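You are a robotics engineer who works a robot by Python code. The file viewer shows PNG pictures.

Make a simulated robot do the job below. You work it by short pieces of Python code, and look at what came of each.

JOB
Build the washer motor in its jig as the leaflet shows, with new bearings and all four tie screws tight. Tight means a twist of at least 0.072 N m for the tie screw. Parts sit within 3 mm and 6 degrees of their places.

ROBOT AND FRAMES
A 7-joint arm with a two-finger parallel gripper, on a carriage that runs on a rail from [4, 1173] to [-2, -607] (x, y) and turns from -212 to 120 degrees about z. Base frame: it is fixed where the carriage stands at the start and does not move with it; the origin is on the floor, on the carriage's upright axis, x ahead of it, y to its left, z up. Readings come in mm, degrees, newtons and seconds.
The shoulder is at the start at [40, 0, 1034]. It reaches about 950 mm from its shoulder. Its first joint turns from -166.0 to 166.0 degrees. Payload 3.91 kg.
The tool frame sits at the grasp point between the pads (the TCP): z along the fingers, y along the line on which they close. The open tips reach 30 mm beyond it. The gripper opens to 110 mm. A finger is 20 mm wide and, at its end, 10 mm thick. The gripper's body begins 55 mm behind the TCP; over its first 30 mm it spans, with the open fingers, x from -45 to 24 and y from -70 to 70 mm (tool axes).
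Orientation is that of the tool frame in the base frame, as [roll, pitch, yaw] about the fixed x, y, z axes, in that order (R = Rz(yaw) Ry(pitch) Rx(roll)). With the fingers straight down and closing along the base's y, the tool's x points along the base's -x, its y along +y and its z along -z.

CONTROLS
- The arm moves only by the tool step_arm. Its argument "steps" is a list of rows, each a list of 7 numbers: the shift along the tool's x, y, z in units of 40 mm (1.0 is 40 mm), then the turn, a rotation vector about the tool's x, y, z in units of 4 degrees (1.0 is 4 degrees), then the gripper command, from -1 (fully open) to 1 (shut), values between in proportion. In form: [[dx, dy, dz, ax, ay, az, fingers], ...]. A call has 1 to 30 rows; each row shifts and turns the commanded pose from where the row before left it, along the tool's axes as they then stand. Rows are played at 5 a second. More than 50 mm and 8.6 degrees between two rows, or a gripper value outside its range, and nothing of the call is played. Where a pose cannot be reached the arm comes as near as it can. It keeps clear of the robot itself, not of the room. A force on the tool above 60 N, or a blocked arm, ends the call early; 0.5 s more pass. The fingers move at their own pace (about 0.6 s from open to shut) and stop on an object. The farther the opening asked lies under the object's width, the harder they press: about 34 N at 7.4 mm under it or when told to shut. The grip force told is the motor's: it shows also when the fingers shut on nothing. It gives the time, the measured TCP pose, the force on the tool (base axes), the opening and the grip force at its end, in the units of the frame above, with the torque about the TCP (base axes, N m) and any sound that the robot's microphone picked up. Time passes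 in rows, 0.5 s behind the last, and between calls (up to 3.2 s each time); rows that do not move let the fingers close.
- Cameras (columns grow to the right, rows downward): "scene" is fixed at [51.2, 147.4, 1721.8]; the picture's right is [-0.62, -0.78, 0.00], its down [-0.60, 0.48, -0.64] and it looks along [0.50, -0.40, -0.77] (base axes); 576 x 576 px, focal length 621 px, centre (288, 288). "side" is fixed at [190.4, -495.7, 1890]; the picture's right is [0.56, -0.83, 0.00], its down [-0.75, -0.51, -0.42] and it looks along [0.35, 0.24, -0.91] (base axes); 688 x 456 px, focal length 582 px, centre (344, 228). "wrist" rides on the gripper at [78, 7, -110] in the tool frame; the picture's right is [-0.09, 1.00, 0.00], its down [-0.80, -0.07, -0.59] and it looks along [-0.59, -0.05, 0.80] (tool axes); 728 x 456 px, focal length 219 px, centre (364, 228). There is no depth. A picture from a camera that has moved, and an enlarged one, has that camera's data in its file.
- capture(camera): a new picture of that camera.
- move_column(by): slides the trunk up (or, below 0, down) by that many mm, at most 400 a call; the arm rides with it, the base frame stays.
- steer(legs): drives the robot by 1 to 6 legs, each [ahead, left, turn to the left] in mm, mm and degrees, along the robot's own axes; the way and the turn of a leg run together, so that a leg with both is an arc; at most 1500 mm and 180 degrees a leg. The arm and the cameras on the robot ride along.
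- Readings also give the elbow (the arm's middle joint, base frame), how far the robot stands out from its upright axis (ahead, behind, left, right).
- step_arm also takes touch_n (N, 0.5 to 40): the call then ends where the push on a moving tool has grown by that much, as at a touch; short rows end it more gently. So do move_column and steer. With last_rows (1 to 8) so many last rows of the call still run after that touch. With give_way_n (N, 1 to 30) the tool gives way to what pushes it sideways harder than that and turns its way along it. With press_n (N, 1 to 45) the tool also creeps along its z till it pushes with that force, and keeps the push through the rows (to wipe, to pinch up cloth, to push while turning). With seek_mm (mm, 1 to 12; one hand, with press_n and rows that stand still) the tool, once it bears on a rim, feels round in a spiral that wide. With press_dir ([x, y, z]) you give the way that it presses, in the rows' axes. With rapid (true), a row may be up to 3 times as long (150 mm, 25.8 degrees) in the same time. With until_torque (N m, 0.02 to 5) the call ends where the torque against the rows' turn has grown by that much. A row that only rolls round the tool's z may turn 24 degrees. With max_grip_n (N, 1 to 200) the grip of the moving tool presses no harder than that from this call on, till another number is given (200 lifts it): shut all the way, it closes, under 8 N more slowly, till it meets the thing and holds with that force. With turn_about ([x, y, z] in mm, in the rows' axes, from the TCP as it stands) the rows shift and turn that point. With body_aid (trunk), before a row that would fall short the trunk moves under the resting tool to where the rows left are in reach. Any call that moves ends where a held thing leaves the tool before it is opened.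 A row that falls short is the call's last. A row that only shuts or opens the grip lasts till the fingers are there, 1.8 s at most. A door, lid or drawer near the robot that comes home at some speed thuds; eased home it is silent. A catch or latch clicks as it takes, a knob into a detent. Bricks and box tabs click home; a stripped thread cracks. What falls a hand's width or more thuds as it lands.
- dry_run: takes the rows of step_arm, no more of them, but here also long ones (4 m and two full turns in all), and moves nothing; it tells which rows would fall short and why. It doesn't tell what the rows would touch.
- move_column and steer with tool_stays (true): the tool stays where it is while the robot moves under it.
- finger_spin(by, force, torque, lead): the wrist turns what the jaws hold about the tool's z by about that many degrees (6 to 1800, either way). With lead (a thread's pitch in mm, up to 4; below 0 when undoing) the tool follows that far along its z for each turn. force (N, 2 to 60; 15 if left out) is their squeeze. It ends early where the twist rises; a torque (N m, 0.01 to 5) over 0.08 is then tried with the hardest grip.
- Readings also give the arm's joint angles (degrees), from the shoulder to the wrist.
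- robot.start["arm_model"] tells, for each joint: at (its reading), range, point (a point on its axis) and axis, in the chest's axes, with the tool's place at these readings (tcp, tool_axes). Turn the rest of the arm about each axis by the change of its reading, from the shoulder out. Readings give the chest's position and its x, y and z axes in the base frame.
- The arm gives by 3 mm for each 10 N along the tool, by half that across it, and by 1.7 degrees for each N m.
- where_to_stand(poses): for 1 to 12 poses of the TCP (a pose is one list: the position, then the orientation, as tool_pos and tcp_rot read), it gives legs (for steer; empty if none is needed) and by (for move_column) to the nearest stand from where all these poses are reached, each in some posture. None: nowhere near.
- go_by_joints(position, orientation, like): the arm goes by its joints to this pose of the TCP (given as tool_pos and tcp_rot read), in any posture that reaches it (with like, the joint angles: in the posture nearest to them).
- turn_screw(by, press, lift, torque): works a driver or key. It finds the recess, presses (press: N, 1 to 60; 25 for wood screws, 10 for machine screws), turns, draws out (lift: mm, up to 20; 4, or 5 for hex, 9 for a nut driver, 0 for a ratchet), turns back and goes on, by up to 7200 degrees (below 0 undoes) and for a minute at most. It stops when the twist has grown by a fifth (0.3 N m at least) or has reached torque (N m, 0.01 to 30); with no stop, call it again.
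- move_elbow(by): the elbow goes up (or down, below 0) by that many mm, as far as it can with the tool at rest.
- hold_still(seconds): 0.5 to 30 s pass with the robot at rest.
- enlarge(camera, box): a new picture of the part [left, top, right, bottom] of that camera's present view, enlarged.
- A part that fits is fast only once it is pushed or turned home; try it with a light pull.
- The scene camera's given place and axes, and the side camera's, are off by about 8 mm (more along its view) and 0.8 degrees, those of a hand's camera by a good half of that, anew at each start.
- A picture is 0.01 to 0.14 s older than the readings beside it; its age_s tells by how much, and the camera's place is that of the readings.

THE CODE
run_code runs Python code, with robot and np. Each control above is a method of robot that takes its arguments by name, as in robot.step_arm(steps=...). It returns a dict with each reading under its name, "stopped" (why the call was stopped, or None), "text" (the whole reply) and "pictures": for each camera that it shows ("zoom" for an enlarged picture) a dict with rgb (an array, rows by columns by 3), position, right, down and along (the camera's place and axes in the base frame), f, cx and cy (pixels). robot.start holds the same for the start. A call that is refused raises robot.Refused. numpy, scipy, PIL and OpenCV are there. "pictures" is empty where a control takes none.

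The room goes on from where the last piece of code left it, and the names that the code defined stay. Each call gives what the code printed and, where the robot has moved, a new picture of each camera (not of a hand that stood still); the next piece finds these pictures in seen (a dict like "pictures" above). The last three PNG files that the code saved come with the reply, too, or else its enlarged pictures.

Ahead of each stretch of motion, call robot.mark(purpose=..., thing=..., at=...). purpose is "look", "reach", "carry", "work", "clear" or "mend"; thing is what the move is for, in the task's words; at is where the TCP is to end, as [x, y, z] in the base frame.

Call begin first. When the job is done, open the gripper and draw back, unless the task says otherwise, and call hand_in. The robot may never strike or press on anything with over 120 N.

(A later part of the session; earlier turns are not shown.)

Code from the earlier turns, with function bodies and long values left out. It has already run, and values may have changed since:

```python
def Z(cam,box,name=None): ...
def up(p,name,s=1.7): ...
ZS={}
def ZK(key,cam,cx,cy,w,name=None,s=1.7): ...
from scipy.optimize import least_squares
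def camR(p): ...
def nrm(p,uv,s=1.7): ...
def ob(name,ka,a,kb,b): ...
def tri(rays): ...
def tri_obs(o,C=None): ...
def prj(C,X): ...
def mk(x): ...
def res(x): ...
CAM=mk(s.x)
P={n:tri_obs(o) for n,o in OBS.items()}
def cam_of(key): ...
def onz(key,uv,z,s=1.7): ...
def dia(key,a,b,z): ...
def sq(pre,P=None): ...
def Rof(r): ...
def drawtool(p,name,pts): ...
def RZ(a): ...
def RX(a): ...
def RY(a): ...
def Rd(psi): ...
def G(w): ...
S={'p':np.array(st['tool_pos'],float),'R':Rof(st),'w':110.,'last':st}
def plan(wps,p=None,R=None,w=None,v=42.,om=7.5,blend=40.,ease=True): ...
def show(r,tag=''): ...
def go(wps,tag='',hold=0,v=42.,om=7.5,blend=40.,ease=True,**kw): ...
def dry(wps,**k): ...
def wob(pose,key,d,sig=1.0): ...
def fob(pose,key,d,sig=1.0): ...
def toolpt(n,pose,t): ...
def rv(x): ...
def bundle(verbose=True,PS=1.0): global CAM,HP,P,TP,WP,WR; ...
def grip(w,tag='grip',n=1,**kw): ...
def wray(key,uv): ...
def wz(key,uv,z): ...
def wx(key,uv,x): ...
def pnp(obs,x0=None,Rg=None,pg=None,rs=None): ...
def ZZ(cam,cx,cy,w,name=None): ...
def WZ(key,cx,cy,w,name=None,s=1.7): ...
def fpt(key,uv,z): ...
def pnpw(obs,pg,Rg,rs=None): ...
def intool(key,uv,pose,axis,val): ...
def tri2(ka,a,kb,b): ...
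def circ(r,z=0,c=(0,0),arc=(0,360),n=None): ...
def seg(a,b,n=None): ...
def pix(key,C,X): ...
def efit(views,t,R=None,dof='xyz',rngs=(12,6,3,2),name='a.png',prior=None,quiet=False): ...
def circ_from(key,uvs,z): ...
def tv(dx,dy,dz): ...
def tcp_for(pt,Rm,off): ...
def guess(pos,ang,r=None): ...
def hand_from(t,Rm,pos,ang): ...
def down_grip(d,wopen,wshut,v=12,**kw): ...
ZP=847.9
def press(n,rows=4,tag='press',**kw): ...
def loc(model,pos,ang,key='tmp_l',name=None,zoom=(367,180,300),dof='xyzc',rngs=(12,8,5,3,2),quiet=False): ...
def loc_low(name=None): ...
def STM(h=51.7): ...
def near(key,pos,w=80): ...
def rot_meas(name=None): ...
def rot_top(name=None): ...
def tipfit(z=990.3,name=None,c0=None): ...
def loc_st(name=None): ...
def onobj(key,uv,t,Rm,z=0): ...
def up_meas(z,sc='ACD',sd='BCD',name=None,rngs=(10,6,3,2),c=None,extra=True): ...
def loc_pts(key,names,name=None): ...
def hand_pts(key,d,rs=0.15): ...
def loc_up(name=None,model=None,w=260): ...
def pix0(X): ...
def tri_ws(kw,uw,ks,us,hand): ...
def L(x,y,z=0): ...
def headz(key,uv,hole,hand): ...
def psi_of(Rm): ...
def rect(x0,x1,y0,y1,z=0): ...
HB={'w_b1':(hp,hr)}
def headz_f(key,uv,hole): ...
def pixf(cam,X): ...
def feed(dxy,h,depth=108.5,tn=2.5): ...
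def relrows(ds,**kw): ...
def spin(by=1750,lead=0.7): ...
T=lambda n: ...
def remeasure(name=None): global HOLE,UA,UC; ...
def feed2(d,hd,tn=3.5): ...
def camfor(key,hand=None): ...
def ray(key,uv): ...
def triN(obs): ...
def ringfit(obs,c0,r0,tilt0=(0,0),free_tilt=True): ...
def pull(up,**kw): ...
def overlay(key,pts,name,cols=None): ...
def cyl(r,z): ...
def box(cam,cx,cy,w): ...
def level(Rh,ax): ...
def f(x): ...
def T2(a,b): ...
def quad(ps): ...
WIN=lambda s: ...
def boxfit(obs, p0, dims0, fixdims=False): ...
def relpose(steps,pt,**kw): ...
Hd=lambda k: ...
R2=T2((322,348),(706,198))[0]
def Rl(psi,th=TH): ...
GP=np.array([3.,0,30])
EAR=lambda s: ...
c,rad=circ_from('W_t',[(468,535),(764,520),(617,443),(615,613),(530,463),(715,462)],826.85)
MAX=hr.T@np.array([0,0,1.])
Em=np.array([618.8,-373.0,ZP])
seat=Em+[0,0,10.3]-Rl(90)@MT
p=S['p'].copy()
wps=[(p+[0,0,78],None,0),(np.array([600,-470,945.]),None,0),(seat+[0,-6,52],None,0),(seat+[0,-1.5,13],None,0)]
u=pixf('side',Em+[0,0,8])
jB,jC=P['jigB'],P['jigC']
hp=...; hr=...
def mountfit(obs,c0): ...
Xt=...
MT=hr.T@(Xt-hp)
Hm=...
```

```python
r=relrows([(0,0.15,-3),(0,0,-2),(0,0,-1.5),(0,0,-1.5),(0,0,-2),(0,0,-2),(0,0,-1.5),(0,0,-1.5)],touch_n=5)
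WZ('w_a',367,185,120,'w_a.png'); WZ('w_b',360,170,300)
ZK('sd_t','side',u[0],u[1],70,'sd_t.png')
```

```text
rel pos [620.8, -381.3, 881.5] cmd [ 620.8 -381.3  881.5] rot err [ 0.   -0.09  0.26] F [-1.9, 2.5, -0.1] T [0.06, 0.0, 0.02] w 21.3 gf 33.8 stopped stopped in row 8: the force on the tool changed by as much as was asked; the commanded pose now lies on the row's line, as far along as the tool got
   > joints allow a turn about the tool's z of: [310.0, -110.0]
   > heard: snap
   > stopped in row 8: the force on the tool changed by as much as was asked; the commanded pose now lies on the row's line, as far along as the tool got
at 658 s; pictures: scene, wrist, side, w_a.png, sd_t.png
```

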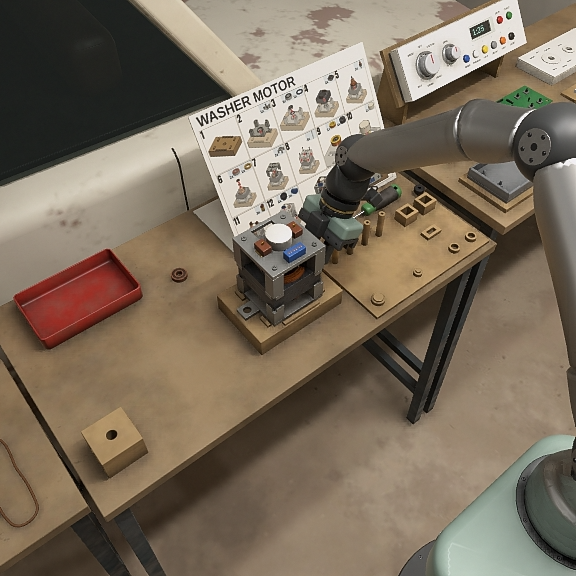

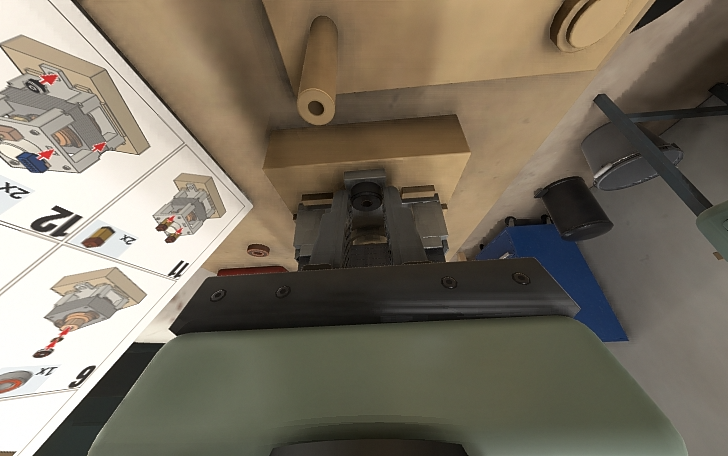

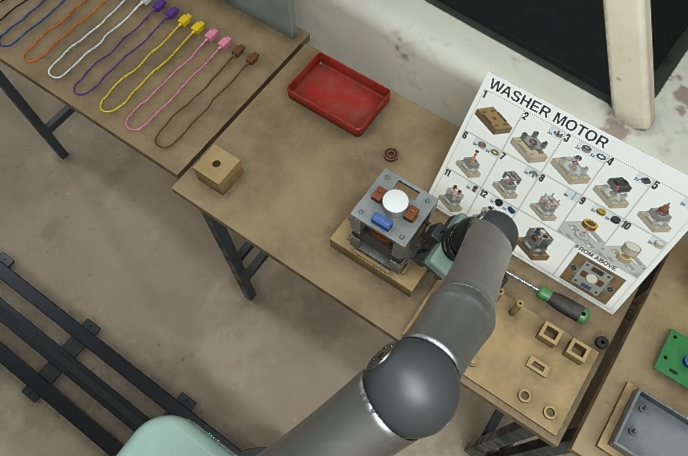

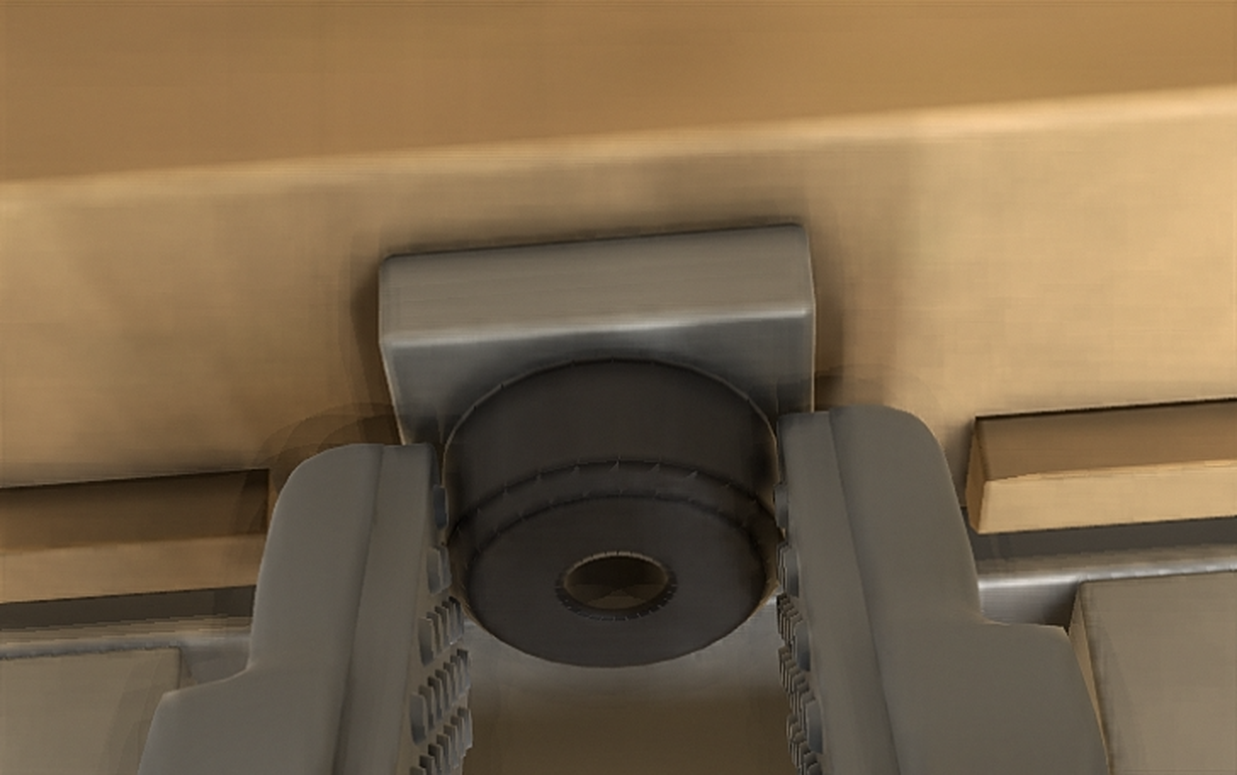

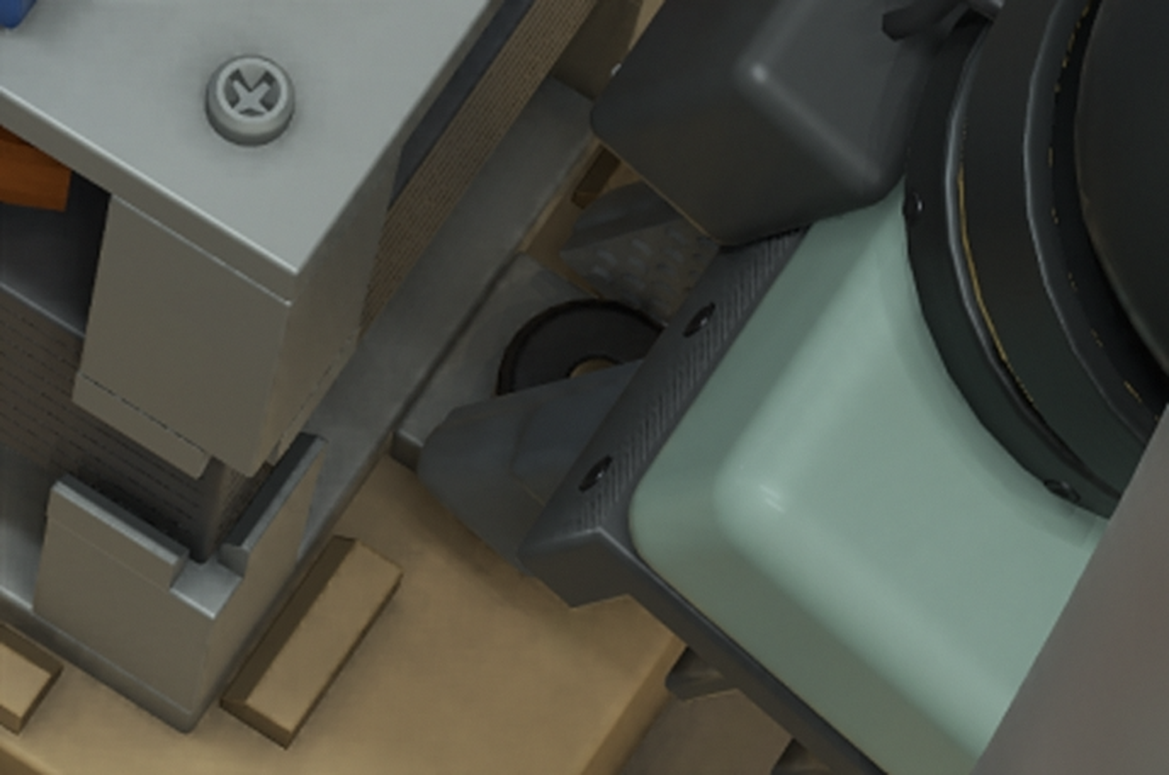

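```python
robot.mark(purpose='work',thing='rubber mount',at=[618.6,-381.5,880.5])
def press_pull_down(n=10,up=6.3):
    dz=list(map(float,S['R'].T@[0,0,-1]))
    r=robot.step_arm(steps=[[0,0,0,0,0,0,G(0)]]*5,press_n=n,press_dir=dz); S['p']=np.array(r['tool_pos'],float); show(r,'press')
    relrows([(0,0,up/3)]*3+[(0,0,0)]*2)
press_pull_down()
WZ('w_a',367,185,120,'w_a.png')
def cloud(x0,x1,y0,y1,z0,z1,s=1.5):
    g=np.meshgrid(*[np.linspace(a,b,max(2,int((b-a)/s)+1)) for a,b in((x0,x1),(y0,y1),(z0,z1))],indexing='ij'); return np.stack(g,-1).reshape(-1,3)
def handcloud(w):
    f=[cloud(-10,10,w/2,w/2+11,4,30),cloud(-12,12,w/2,w/2+17,-57,4)]
    f+=[q*[1,-1,1] for q in f]
    return np.vstack(f+[cloud(-24,24,-70,70,-90,-55,6),cloud(-45,-24,-26,26,-100,-55,5),cloud(70,104,-12,20,-138,-100,5)])
OBS={'holder2':(612.8,644,-717.6,-682.2,800,835),'holder1':(612.8,644,-666,-630,800,835),'board':(480,657,-739,-419,800,809.4),'nbtable':(400,900,-1000,-762,805,838),'nbboard':(400,620,-1000,-790,805,853),'tray':(400,607,-1000,-801,805,884),'driver':(679,713,-696,-560,800,834),'leaflet':(736,900,-730,-200,800,830),'leaflet2':(745,900,-730,-200,800,900)}
def clear(p,Rm,w):
    X=handcloud(w)@Rm.T+p; o={}
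    for n,b in OBS.items():
        lo=np.array(b[::2]);hi=np.array(b[1::2]); o[n]=round(float(np.linalg.norm(np.maximum(0,np.maximum(lo-X,X-hi)),axis=1).min()),1)
    return o
g2=R2+[0,0,-5.5]
for psi in (-120,-105,-90,-75,-65,-55,-45,-35): print(psi,clear(g2-Rl(psi)@GP,Rl(psi),31))
```

```text
press pos [620.8, -381.4, 881.5] cmd [ 620.8 -381.4  881.5] rot err [ 0.2  -0.09  0.26] F [-2.0, 3.8, 8.6] T [0.16, 0.05, 0.02] w 21.3 gf 33.7 stopped None
   > mean force: [-0.98, 3.1, 9.08]
   > joints allow a turn about the tool's z of: [310.0, -110.0]
rel pos [620.8, -381.3, 881.5] cmd [ 620.8 -381.4  887.8] rot err [0.1 0.  0.3] F [0.7, 3.5, -5.1] T [0.11, -0.03, 0.01] w 21.2 gf 33.8 stopped None
   > mean force: [0.94, 3.17, -4.4]
   > joints allow a turn about the tool's z of: [310.0, -110.0]
-120 {'holder2': 6.2, 'holder1': 33.6, 'board': 1.1, 'nbtable': 6.0, 'nbboard': 64.8, 'tray': 80.8, 'driver': 13.6, 'leaflet': 24.8, 'leaflet2': 0.0}
-105 {'holder2': 1.9, 'holder1': 35.8, 'board': 1.1, 'nbtable': 11.2, 'nbboard': 58.5, 'tray': 74.4, 'driver': 19.2, 'leaflet': 26.2, 'leaflet2': 0.0}
-90 {'holder2': 0.0, 'holder1': 42.2, 'board': 1.1, 'nbtable': 17.7, 'nbboard': 53.1, 'tray': 69.4, 'driver': 15.4, 'leaflet': 30.0, 'leaflet2': 1.4}
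-75 {'holder2': 1.9, 'holder1': 47.3, 'board': 1.1, 'nbtable': 11.2, 'nbboard': 50.0, 'tray': 64.0, 'driver': 8.5, 'leaflet': 33.1, 'leaflet2': 7.0}
-65 {'holder2': 5.5, 'holder1': 50.0, 'board': 1.1, 'nbtable': 7.6, 'nbboard': 48.5, 'tray': 52.4, 'driver': 4.7, 'leaflet': 33.4, 'leaflet2': 12.9}
-55 {'holder2': 8.4, 'holder1': 46.7, 'board': 1.1, 'nbtable': 4.6, 'nbboard': 46.5, 'tray': 41.8, 'driver': 1.8, 'leaflet': 33.9, 'leaflet2': 20.7}
-45 {'holder2': 11.7, 'holder1': 43.5, 'board': 1.6, 'nbtable': 2.4, 'nbboard': 46.1, 'tray': 33.7, 'driver': 0.0, 'leaflet': 35.3, 'leaflet2': 30.0}
-35 {'holder2': 15.9, 'holder1': 38.8, 'board': 3.8, 'nbtable': 1.0, 'nbboard': 42.2, 'tray': 28.4, 'driver': 0.7, 'leaflet': 37.5, 'leaflet2': 40.6}
at 660 s; pictures: scene, wrist, side, w_a.png
```

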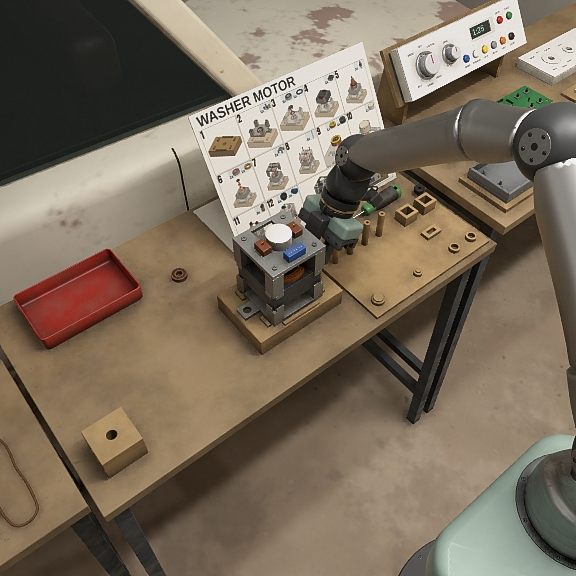

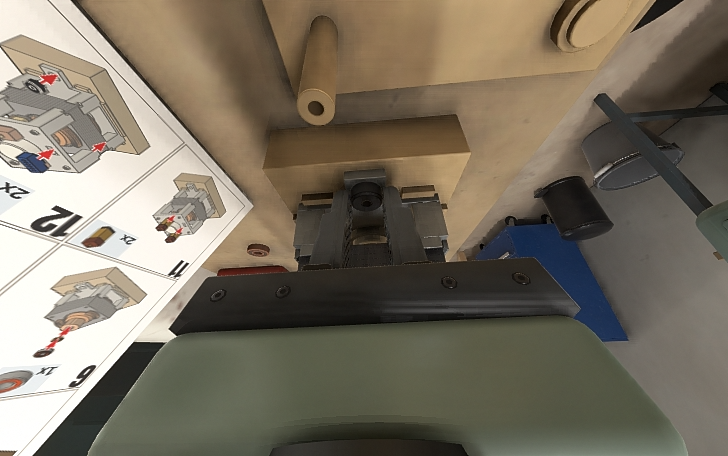

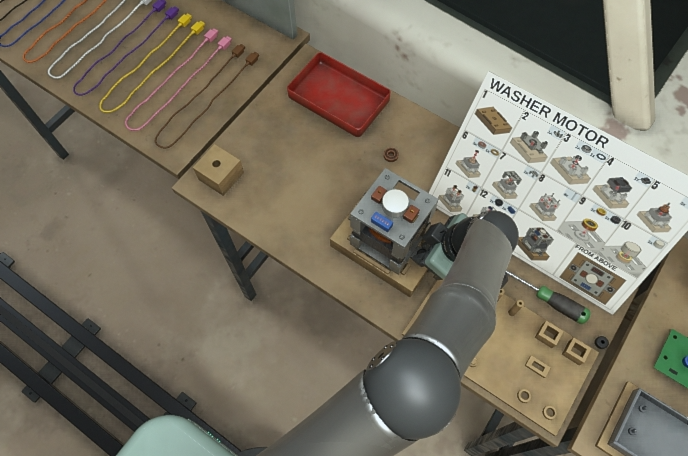

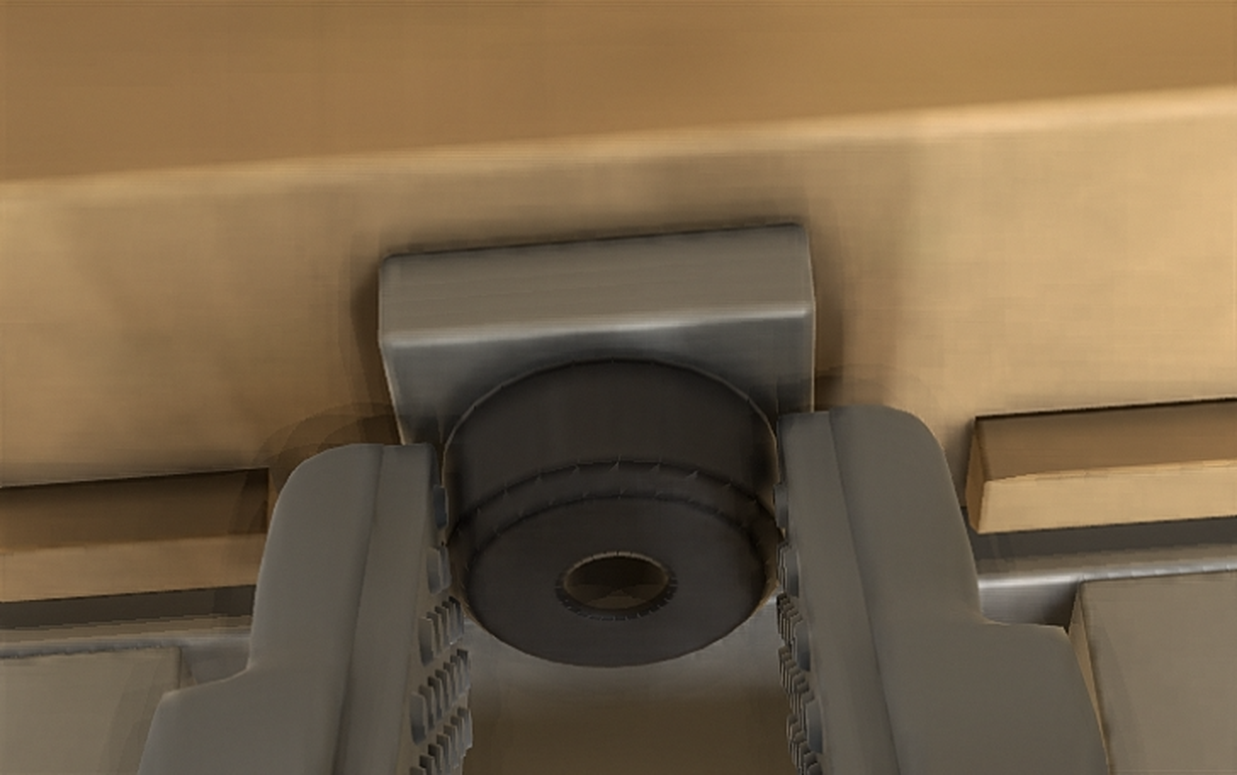

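```python
def rayfull(cam,uv):
    d=seen[cam]; C=CAM[cam]; v=C[1].T@np.array([(uv[0]-d['cx'])/d['f'],(uv[1]-d['cy'])/d['f'],1]); return C[0],v/np.linalg.norm(v)
print('leaflet top left',tri([rayfull('scene',(190,116)),rayfull('side',(489,72))]))
OBS.update(motor=(562,676,-356,-242,800,980),top=(568,642,-344,-254,980,997),tubes=(625,640,-577,-441,800,870),jig=(550,686,-394,-204,800,846),leaflet3=(765,900,-730,-200,800,1100))
def pathclear(wps,p=None,R=None,w=None):
    p=S['p'] if p is None else p; R=S['R'] if R is None else R
    rows,_=plan(wps,p=p,R=R,w=w,blend=25); best={}
    for i,r_ in enumerate(rows):
        p=p+R@np.array(r_[:3])*40; R=R@rv(np.array(r_[3:6])*4)
        for n,v in clear(p,R,(1-r_[6])*55 if r_[6]<0.9 else 21).items():
            if v<best.get(n,(99,))[0]: best[n]=(v,i)
    print(len(rows),best)
PS2=-65; tcp2=g2-Rl(PS2)@GP
S['p']=np.array([618.7,-382.0,883.5])
wps=[(np.array([618.7,-398,918.]),Rl(90),31),(np.array([618,-505,950.]),Rl(50,22),31),(np.array([635,-625,945.]),Rl(-10,22),31),(tcp2+[0,0,62],Rl(PS2+2),31),(tcp2+[0,0,18],Rl(PS2),31)]
pathclear(wps,w=31)
Ep=np.array([618.8,-224.9,ZP]); seat2=Ep+[0,0,10.3]-Rl(-90)@np.array([1.5,0,23.5])
wps2=[(tcp2+[0,0,75],None,0),(np.array([630,-520,1010.]),Rl(-80),0),(np.array([620,-380,1062.]),Rl(-90),0),(np.array([619,-208,1058.]),Rl(-90),0),(seat2+[0,6,60],None,0),(seat2+[0,1.5,13],None,0)]
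pathclear(wps2,p=tcp2,R=Rl(PS2),w=0)
dry(wps+[(tcp2,None,31)]); 
```

```text
leaflet top left [ 891.77 -312.51 1068.9 ]
24 {'board': (19.1, 23), 'leaflet2': (22.8, 23), 'motor': (13.8, 0), 'top': (30.9, 0), 'tubes': (27.6, 2), 'jig': (26.7, 0), 'leaflet3': (32.8, 23), 'driver': (15.9, 23), 'holder1': (57.3, 23), 'holder2': (15.1, 23), 'nbtable': (7.6, 23), 'leaflet': (34.1, 23), 'nbboard': (49.2, 23), 'tray': (60.9, 23)}
20 {'holder2': (17.2, 0), 'holder1': (58.3, 0), 'board': (23.9, 0), 'nbtable': (10.4, 0), 'nbboard': (54.3, 0), 'tray': (63.9, 0), 'driver': (19.7, 0), 'leaflet': (39.9, 0), 'leaflet2': (26.0, 0), 'tubes': (43.8, 0), 'leaflet3': (32.8, 0), 'motor': (5.4, 19), 'top': (23.3, 18), 'jig': (15.7, 19)}
25 every row is in reach
at 660 s; pictures: scene, wrist, side
```

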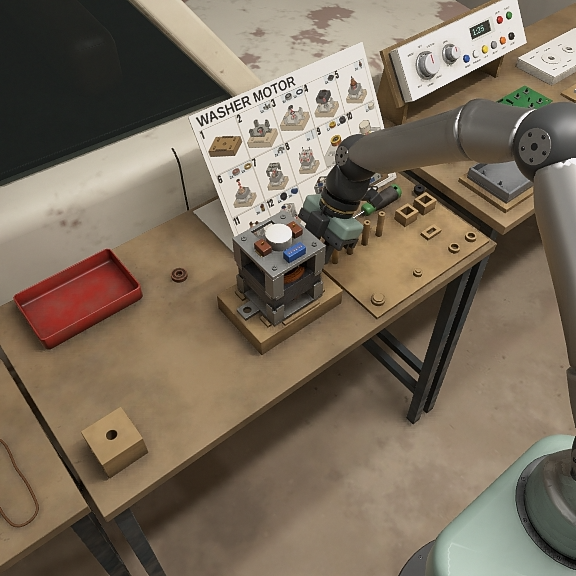

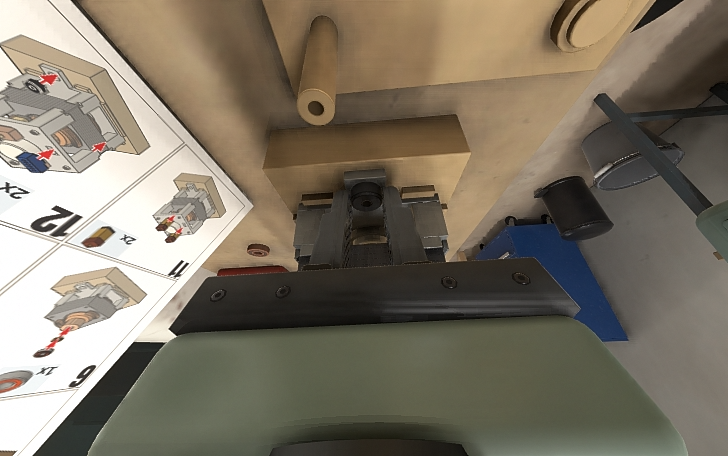

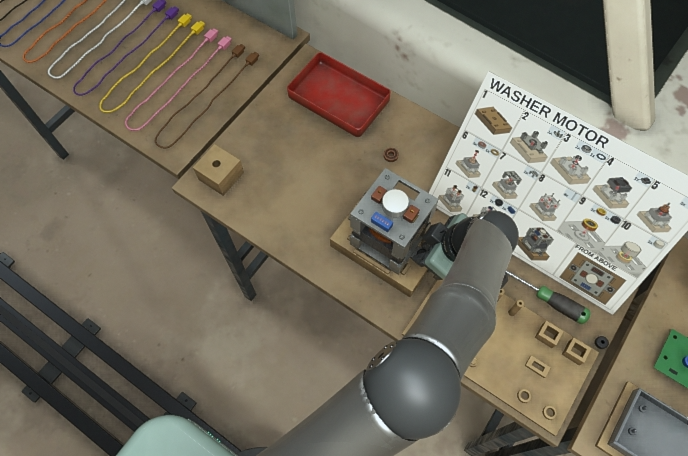

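```python
robot.mark(purpose='clear',thing='rubber mount',at=[618.7,-398,918])
grip(31,'open')
robot.mark(purpose='reach',thing='rubber mount',at=[float(x) for x in tcp2])
r=go(wps,'to mount2',hold=1,blend=25)
WZ('w_m2',367,200,260,'a.png')
```

```text
open pos [620.8, -381.5, 881.5] cmd [ 618.7 -382.   883.5] rot err [0.1  0.09 0.34] F [0.1, 0.6, -0.1] T [-0.01, 0.0, 0.01] w 31.2 gf 0.0 stopped None
   > mean force: [0.45, 0.36, 0.21]
   > joints allow a turn about the tool's z of: [310.0, -110.0]
to mount2 pos [670.5, -723.9, 858.0] cmd [ 669.43 -723.52  859.91] rot err [0.05 0.12 0.26] F [-0.2, -1.8, 0.6] T [-0.03, 0.03, 0.02] w 31.2 gf 0.1 stopped None
   > joints allow a turn about the tool's z of: [160.0, -240.0]
at 666 s; pictures: scene, wrist, side, a.png
```

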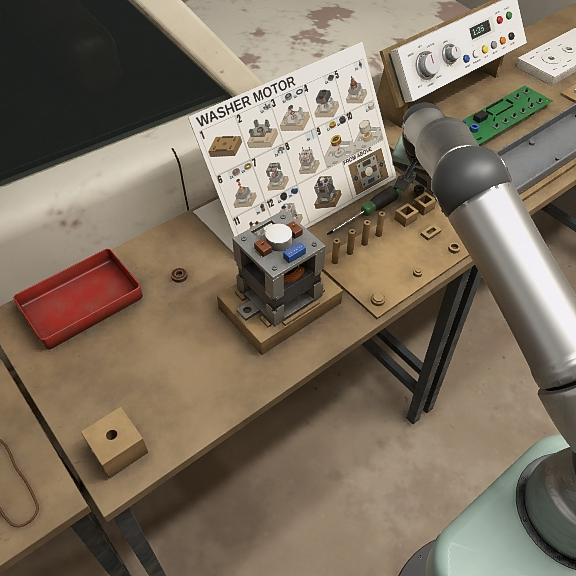

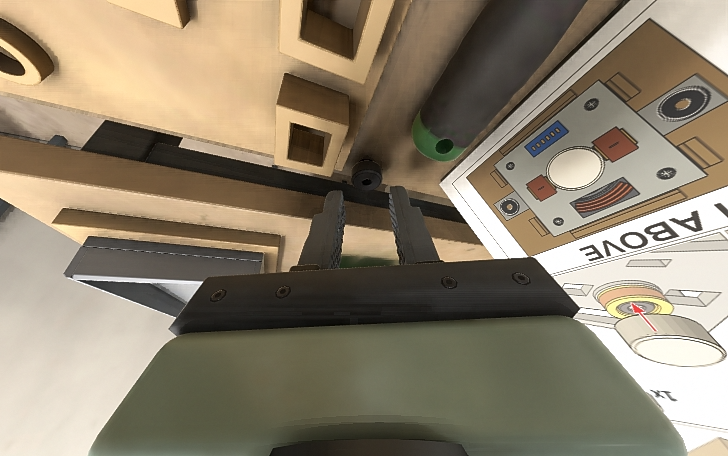

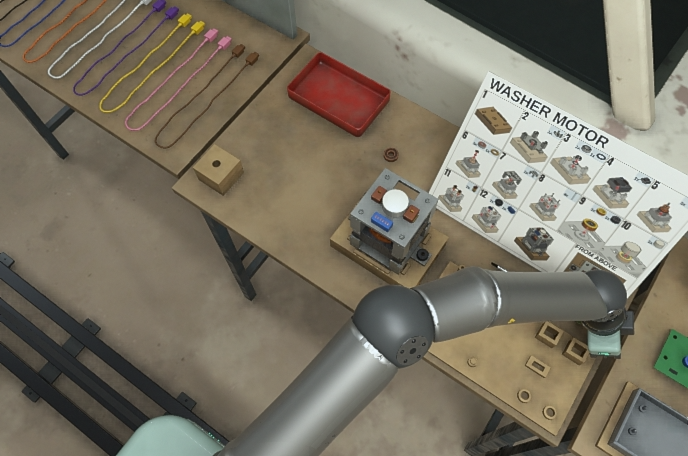

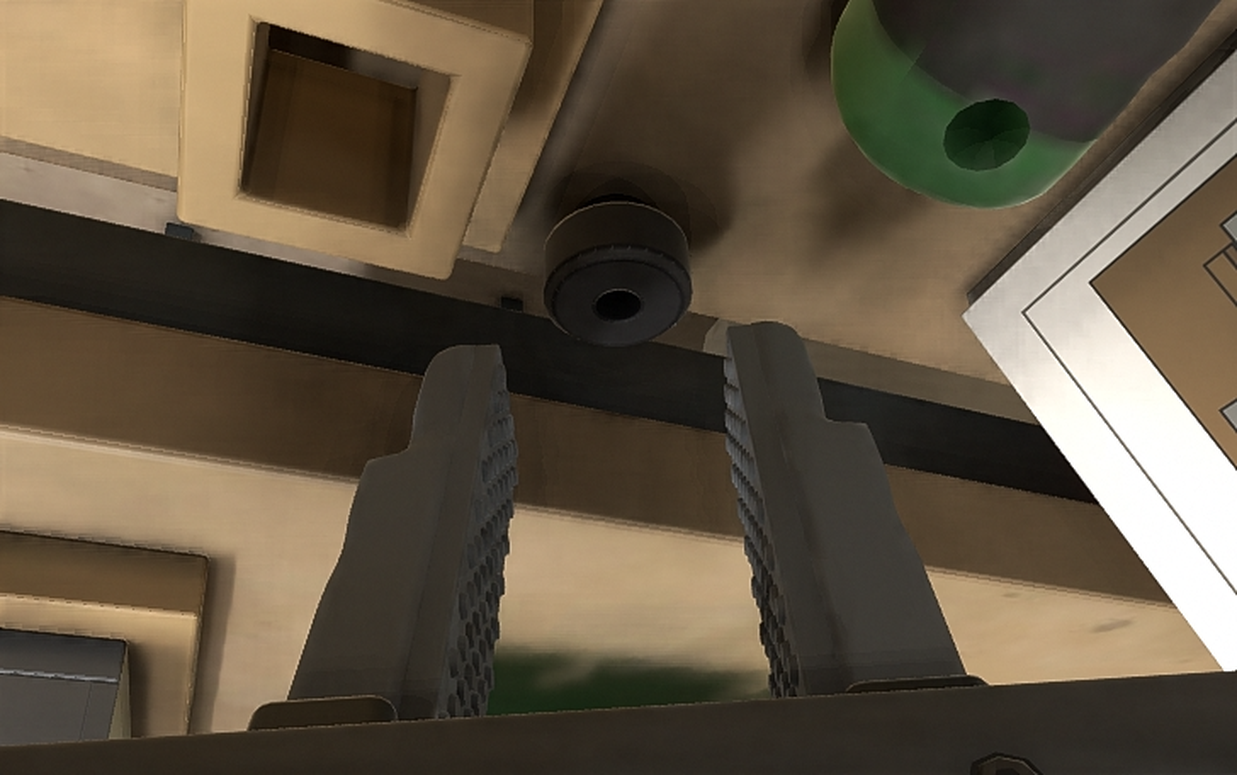

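```python
hp,hr=hand_pts('w_m2',[(R2,(617,304)),((643.86,-717.4,834.8),(450,278)),((612.9,-717.6,834.8),(177,219)),((643.7,-682.2,834.8),(532,41)),((695.9,-678.35,832.75),(986,134))])
print(hp, S['last']['tool_pos'], S['p'])
print('mount top in tool',hr.T@(R2-hp))
print('move world',g2-(hp+hr@GP), 'tool',S['R'].T@(g2-(hp+hr@GP)))
ZS['W_m2']=ZS['w_m2']; HB['W_m2']=(hp,hr)
overlay('W_m2',[circ(R2,9.85) if True else None,[(643.86,-717.4,834.8),(612.9,-717.6,834.8),(643.7,-682.2,834.8),(655.7,-737.9,808.5)]],'a.png')
ZK('sd_m1','side',422,256,70,'b.png')
```

```text
res [ 1.1   0.49 -3.7  -1.26  3.74  0.15 -2.62 -1.25  1.89  2.06  0.54 -2.15  0.52]
[ 669.57 -726.3   859.1 ] [670.5, -723.9, 858.0] [ 669.43 -723.52  859.91]
mount top in tool [10.3   1.   39.49]
move world [ -0.2    2.77 -17.19] tool [ 9.62  0.99 14.48]
Traceback (most recent call last):
  File "code190", line 6, in <module>
    overlay('W_m2',[circ(R2,9.85) if True else None,[(643.86,-717.4,834.8),(612.9,-717.6,834.8),(643.7,-682.2,834.8),(655.7,-737.9,808.5)]],'a.png')
                    ~~~~^^^^^^^^^
  File "code35", line 5, in circ
    n=n or int(max(16,abs(arc[1]-arc[0])/360*min(90,r*8)))
                                             ~~~^^^^^^^^
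ValueError: The truth value of an array with more than one element is ambiguous. Use a.any() or a.all()
at 666 s; pictures: none, as the robot has not moved
```

```python
def ring(c,r,n=48):
    a=np.linspace(0,2*np.pi,n,endpoint=False); return np.array(c)+np.c_[r*np.cos(a),r*np.sin(a),0*a]
WZ('W_m2b',367,175,110); HB['W_m2b']=(hp,hr)
overlay('W_m2b',[ring(R2,9.85),ring(R2+[0,0,-10.3],11.25),[(643.86,-717.4,834.8),(612.9,-717.6,834.8),(643.7,-682.2,834.8),(655.7,-737.9,808.5)]],'a.png')
ZK('sd_m1','side',422,256,70,'b.png')
print(clear(hp+(g2-(hp+hr@GP)),hr,31))
```

```text
{'holder2': 5.6, 'holder1': 49.8, 'board': 1.1, 'nbtable': 7.5, 'nbboard': 48.4, 'tray': 52.1, 'driver': 4.6, 'leaflet': 33.4, 'leaflet2': 13.1, 'motor': 221.0, 'top': 239.8, 'tubes': 23.5, 'jig': 198.5, 'leaflet3': 33.0}
at 666 s; pictures: a.png, b.png
```

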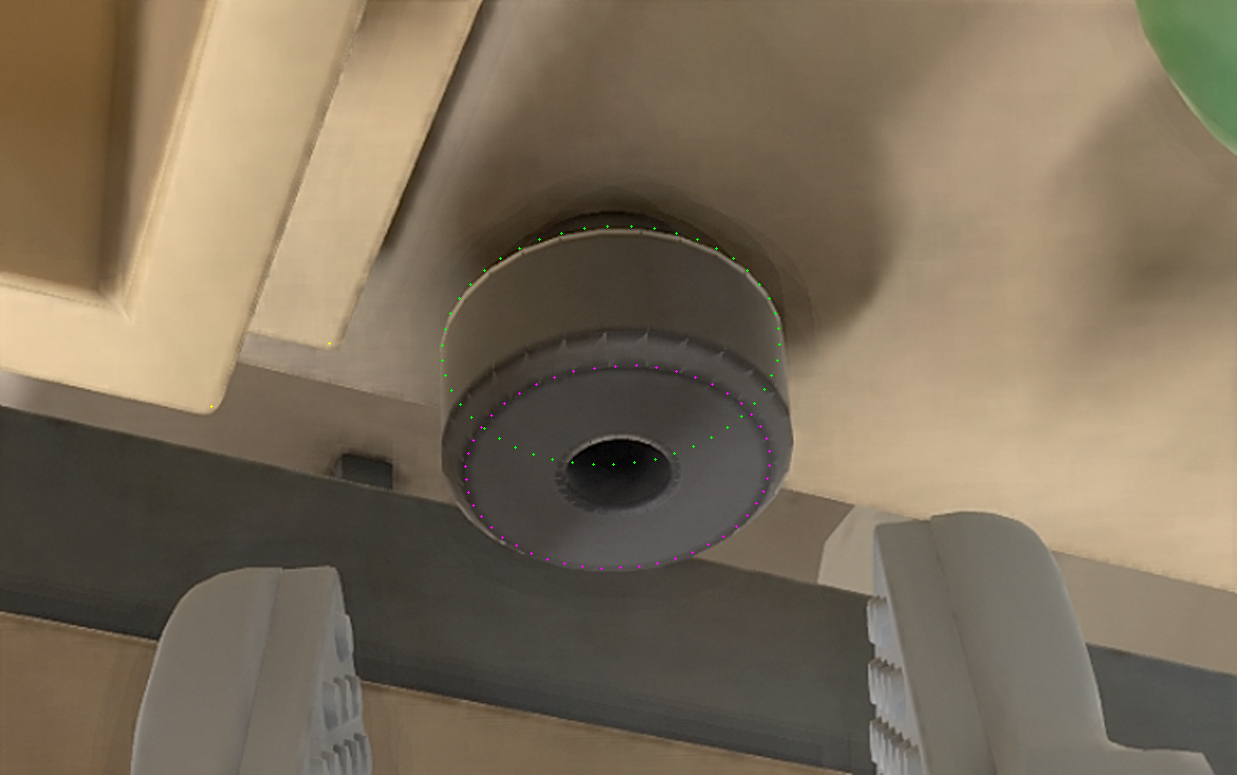

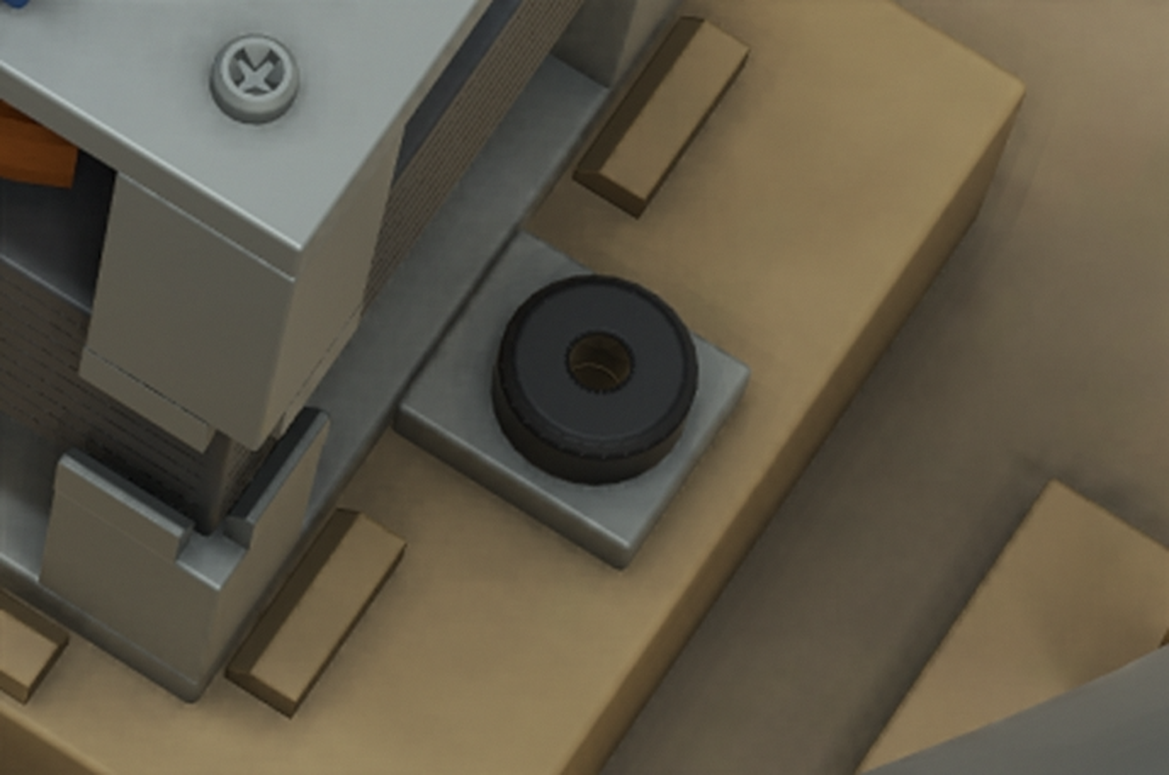

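```python
d=S['R'].T@(g2-(hp+hr@GP)+[0,0,0.2])
r=down_grip(tuple(d),31,0,v=9)
WZ('w_m2g',367,185,110,'a.png')
dry(wps2,blend=25)
pathclear(wps2)
```

```text
grip pos [670.0, -719.7, 840.9] cmd [ 669.23 -720.75  842.93] rot err [0.05 0.12 0.26] F [-0.5, 0.2, 0.7] T [-0.02, 0.0, 0.04] w 21.7 gf 33.9 stopped None
   > mean force: [-0.08, -0.12, -0.12]
   > joints allow a turn about the tool's z of: [160.0, -240.0]
20 every row is in reach
20 {'holder2': (15.9, 0), 'holder1': (57.2, 0), 'board': (24.8, 0), 'nbtable': (12.5, 0), 'nbboard': (55.6, 0), 'tray': (66.0, 0), 'driver': (18.3, 0), 'leaflet': (40.1, 0), 'leaflet2': (26.8, 0), 'tubes': (44.1, 0), 'leaflet3': (32.9, 0), 'motor': (5.4, 19), 'top': (23.3, 18), 'jig': (15.7, 19)}
at 668 s; pictures: scene, wrist, side, a.png
```

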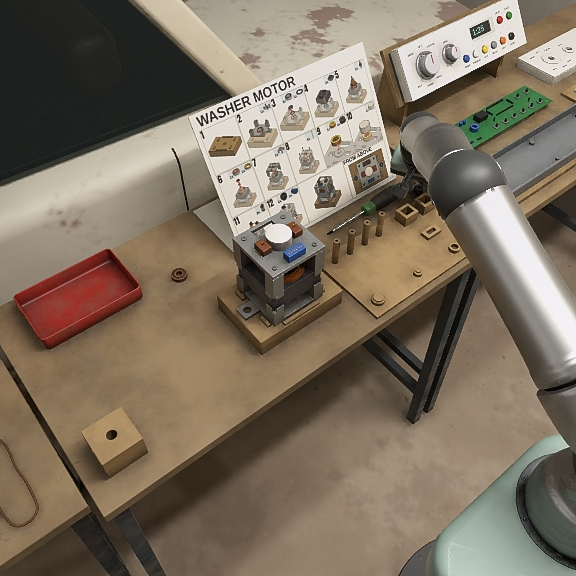

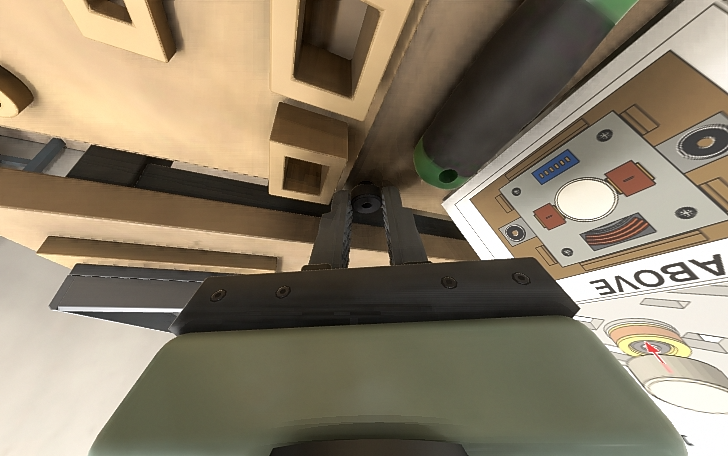

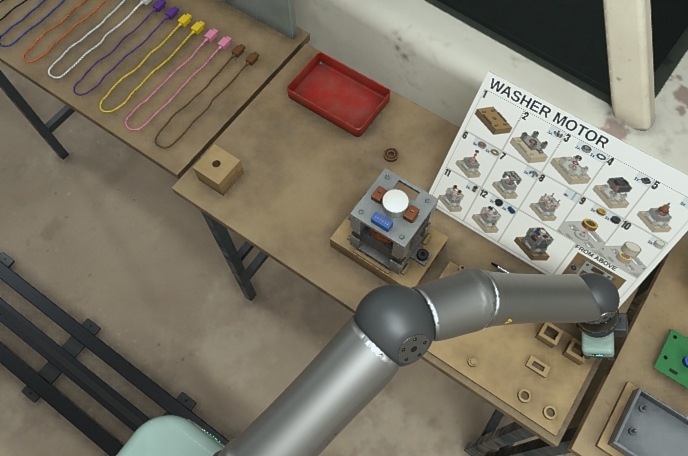

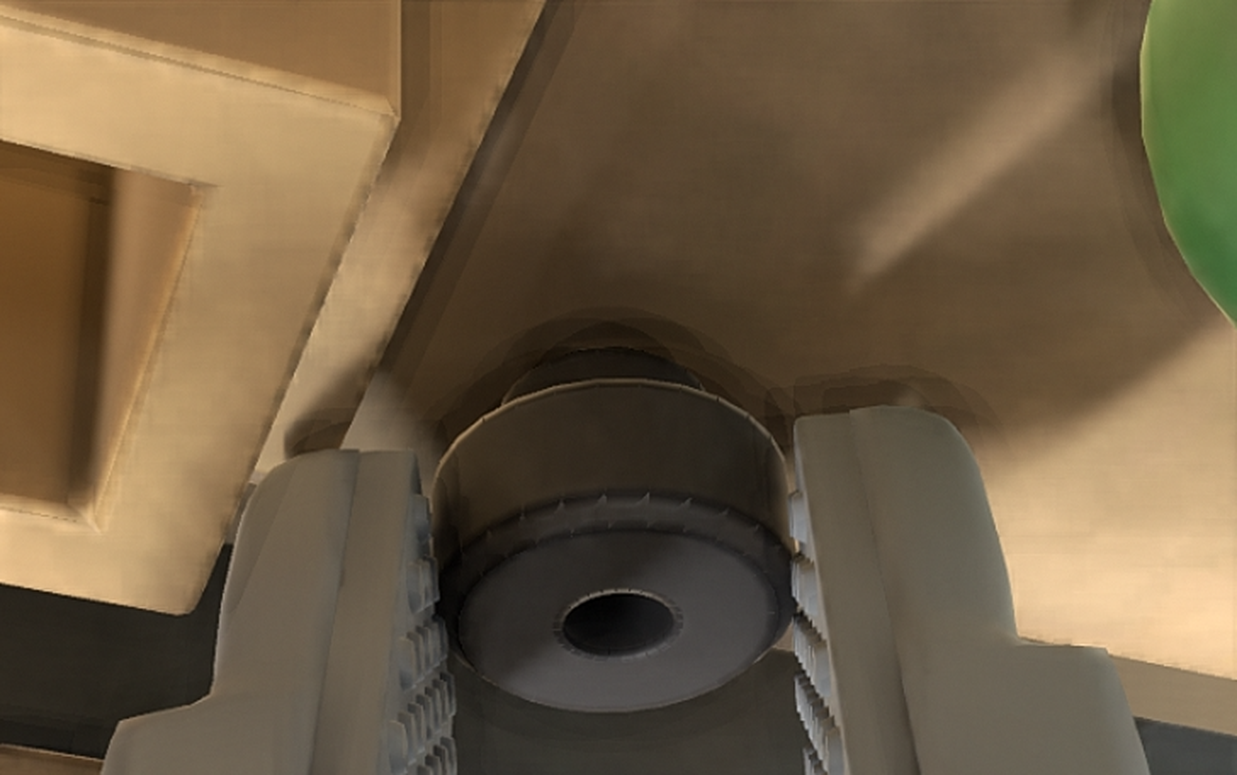

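```python
w2=[list(w) for w in wps2]
w2[-1][0]=w2[-1][0]+[0,2.0,0.5]; w2[-2][0]=w2[-2][0]+[0,2.0,0]
pathclear(w2)
robot.mark(purpose='carry',thing='rubber mount',at=[618.8,-216.3,880.1])
r=go(w2,'to +y ear',hold=2,blend=25)
WZ('w_t2',367,185,130,'a.png')
print(pixf('scene',Ep),pixf('side',Ep))
u=pixf('scene',Ep+[0,0,10]); ZK('sc_t2','scene',int(u[0]),int(u[1]),80,'b.png')
```

```text
20 {'holder2': (15.9, 0), 'holder1': (57.2, 0), 'board': (24.8, 0), 'nbtable': (12.5, 0), 'nbboard': (55.6, 0), 'tray': (66.0, 0), 'driver': (18.3, 0), 'leaflet': (40.1, 0), 'leaflet2': (26.8, 0), 'tubes': (44.1, 0), 'leaflet3': (32.9, 0), 'motor': (7.4, 19), 'top': (24.4, 15), 'jig': (16.2, 19)}
to +y ear pos [620.2, -214.0, 890.4] cmd [ 618.8  -212.83  893.63] rot err [0.1  0.09 0.06] F [0.6, -0.6, -0.2] T [0.02, -0.05, -0.01] w 21.7 gf 34.3 stopped None
   > mean force: [0.52, 0.24, -0.34]
   > joints allow a turn about the tool's z of: [100.0, -310.0]
[247.21 309.77] [358.42 216.49]
at 672 s; pictures: scene, wrist, side, a.png, b.png
```

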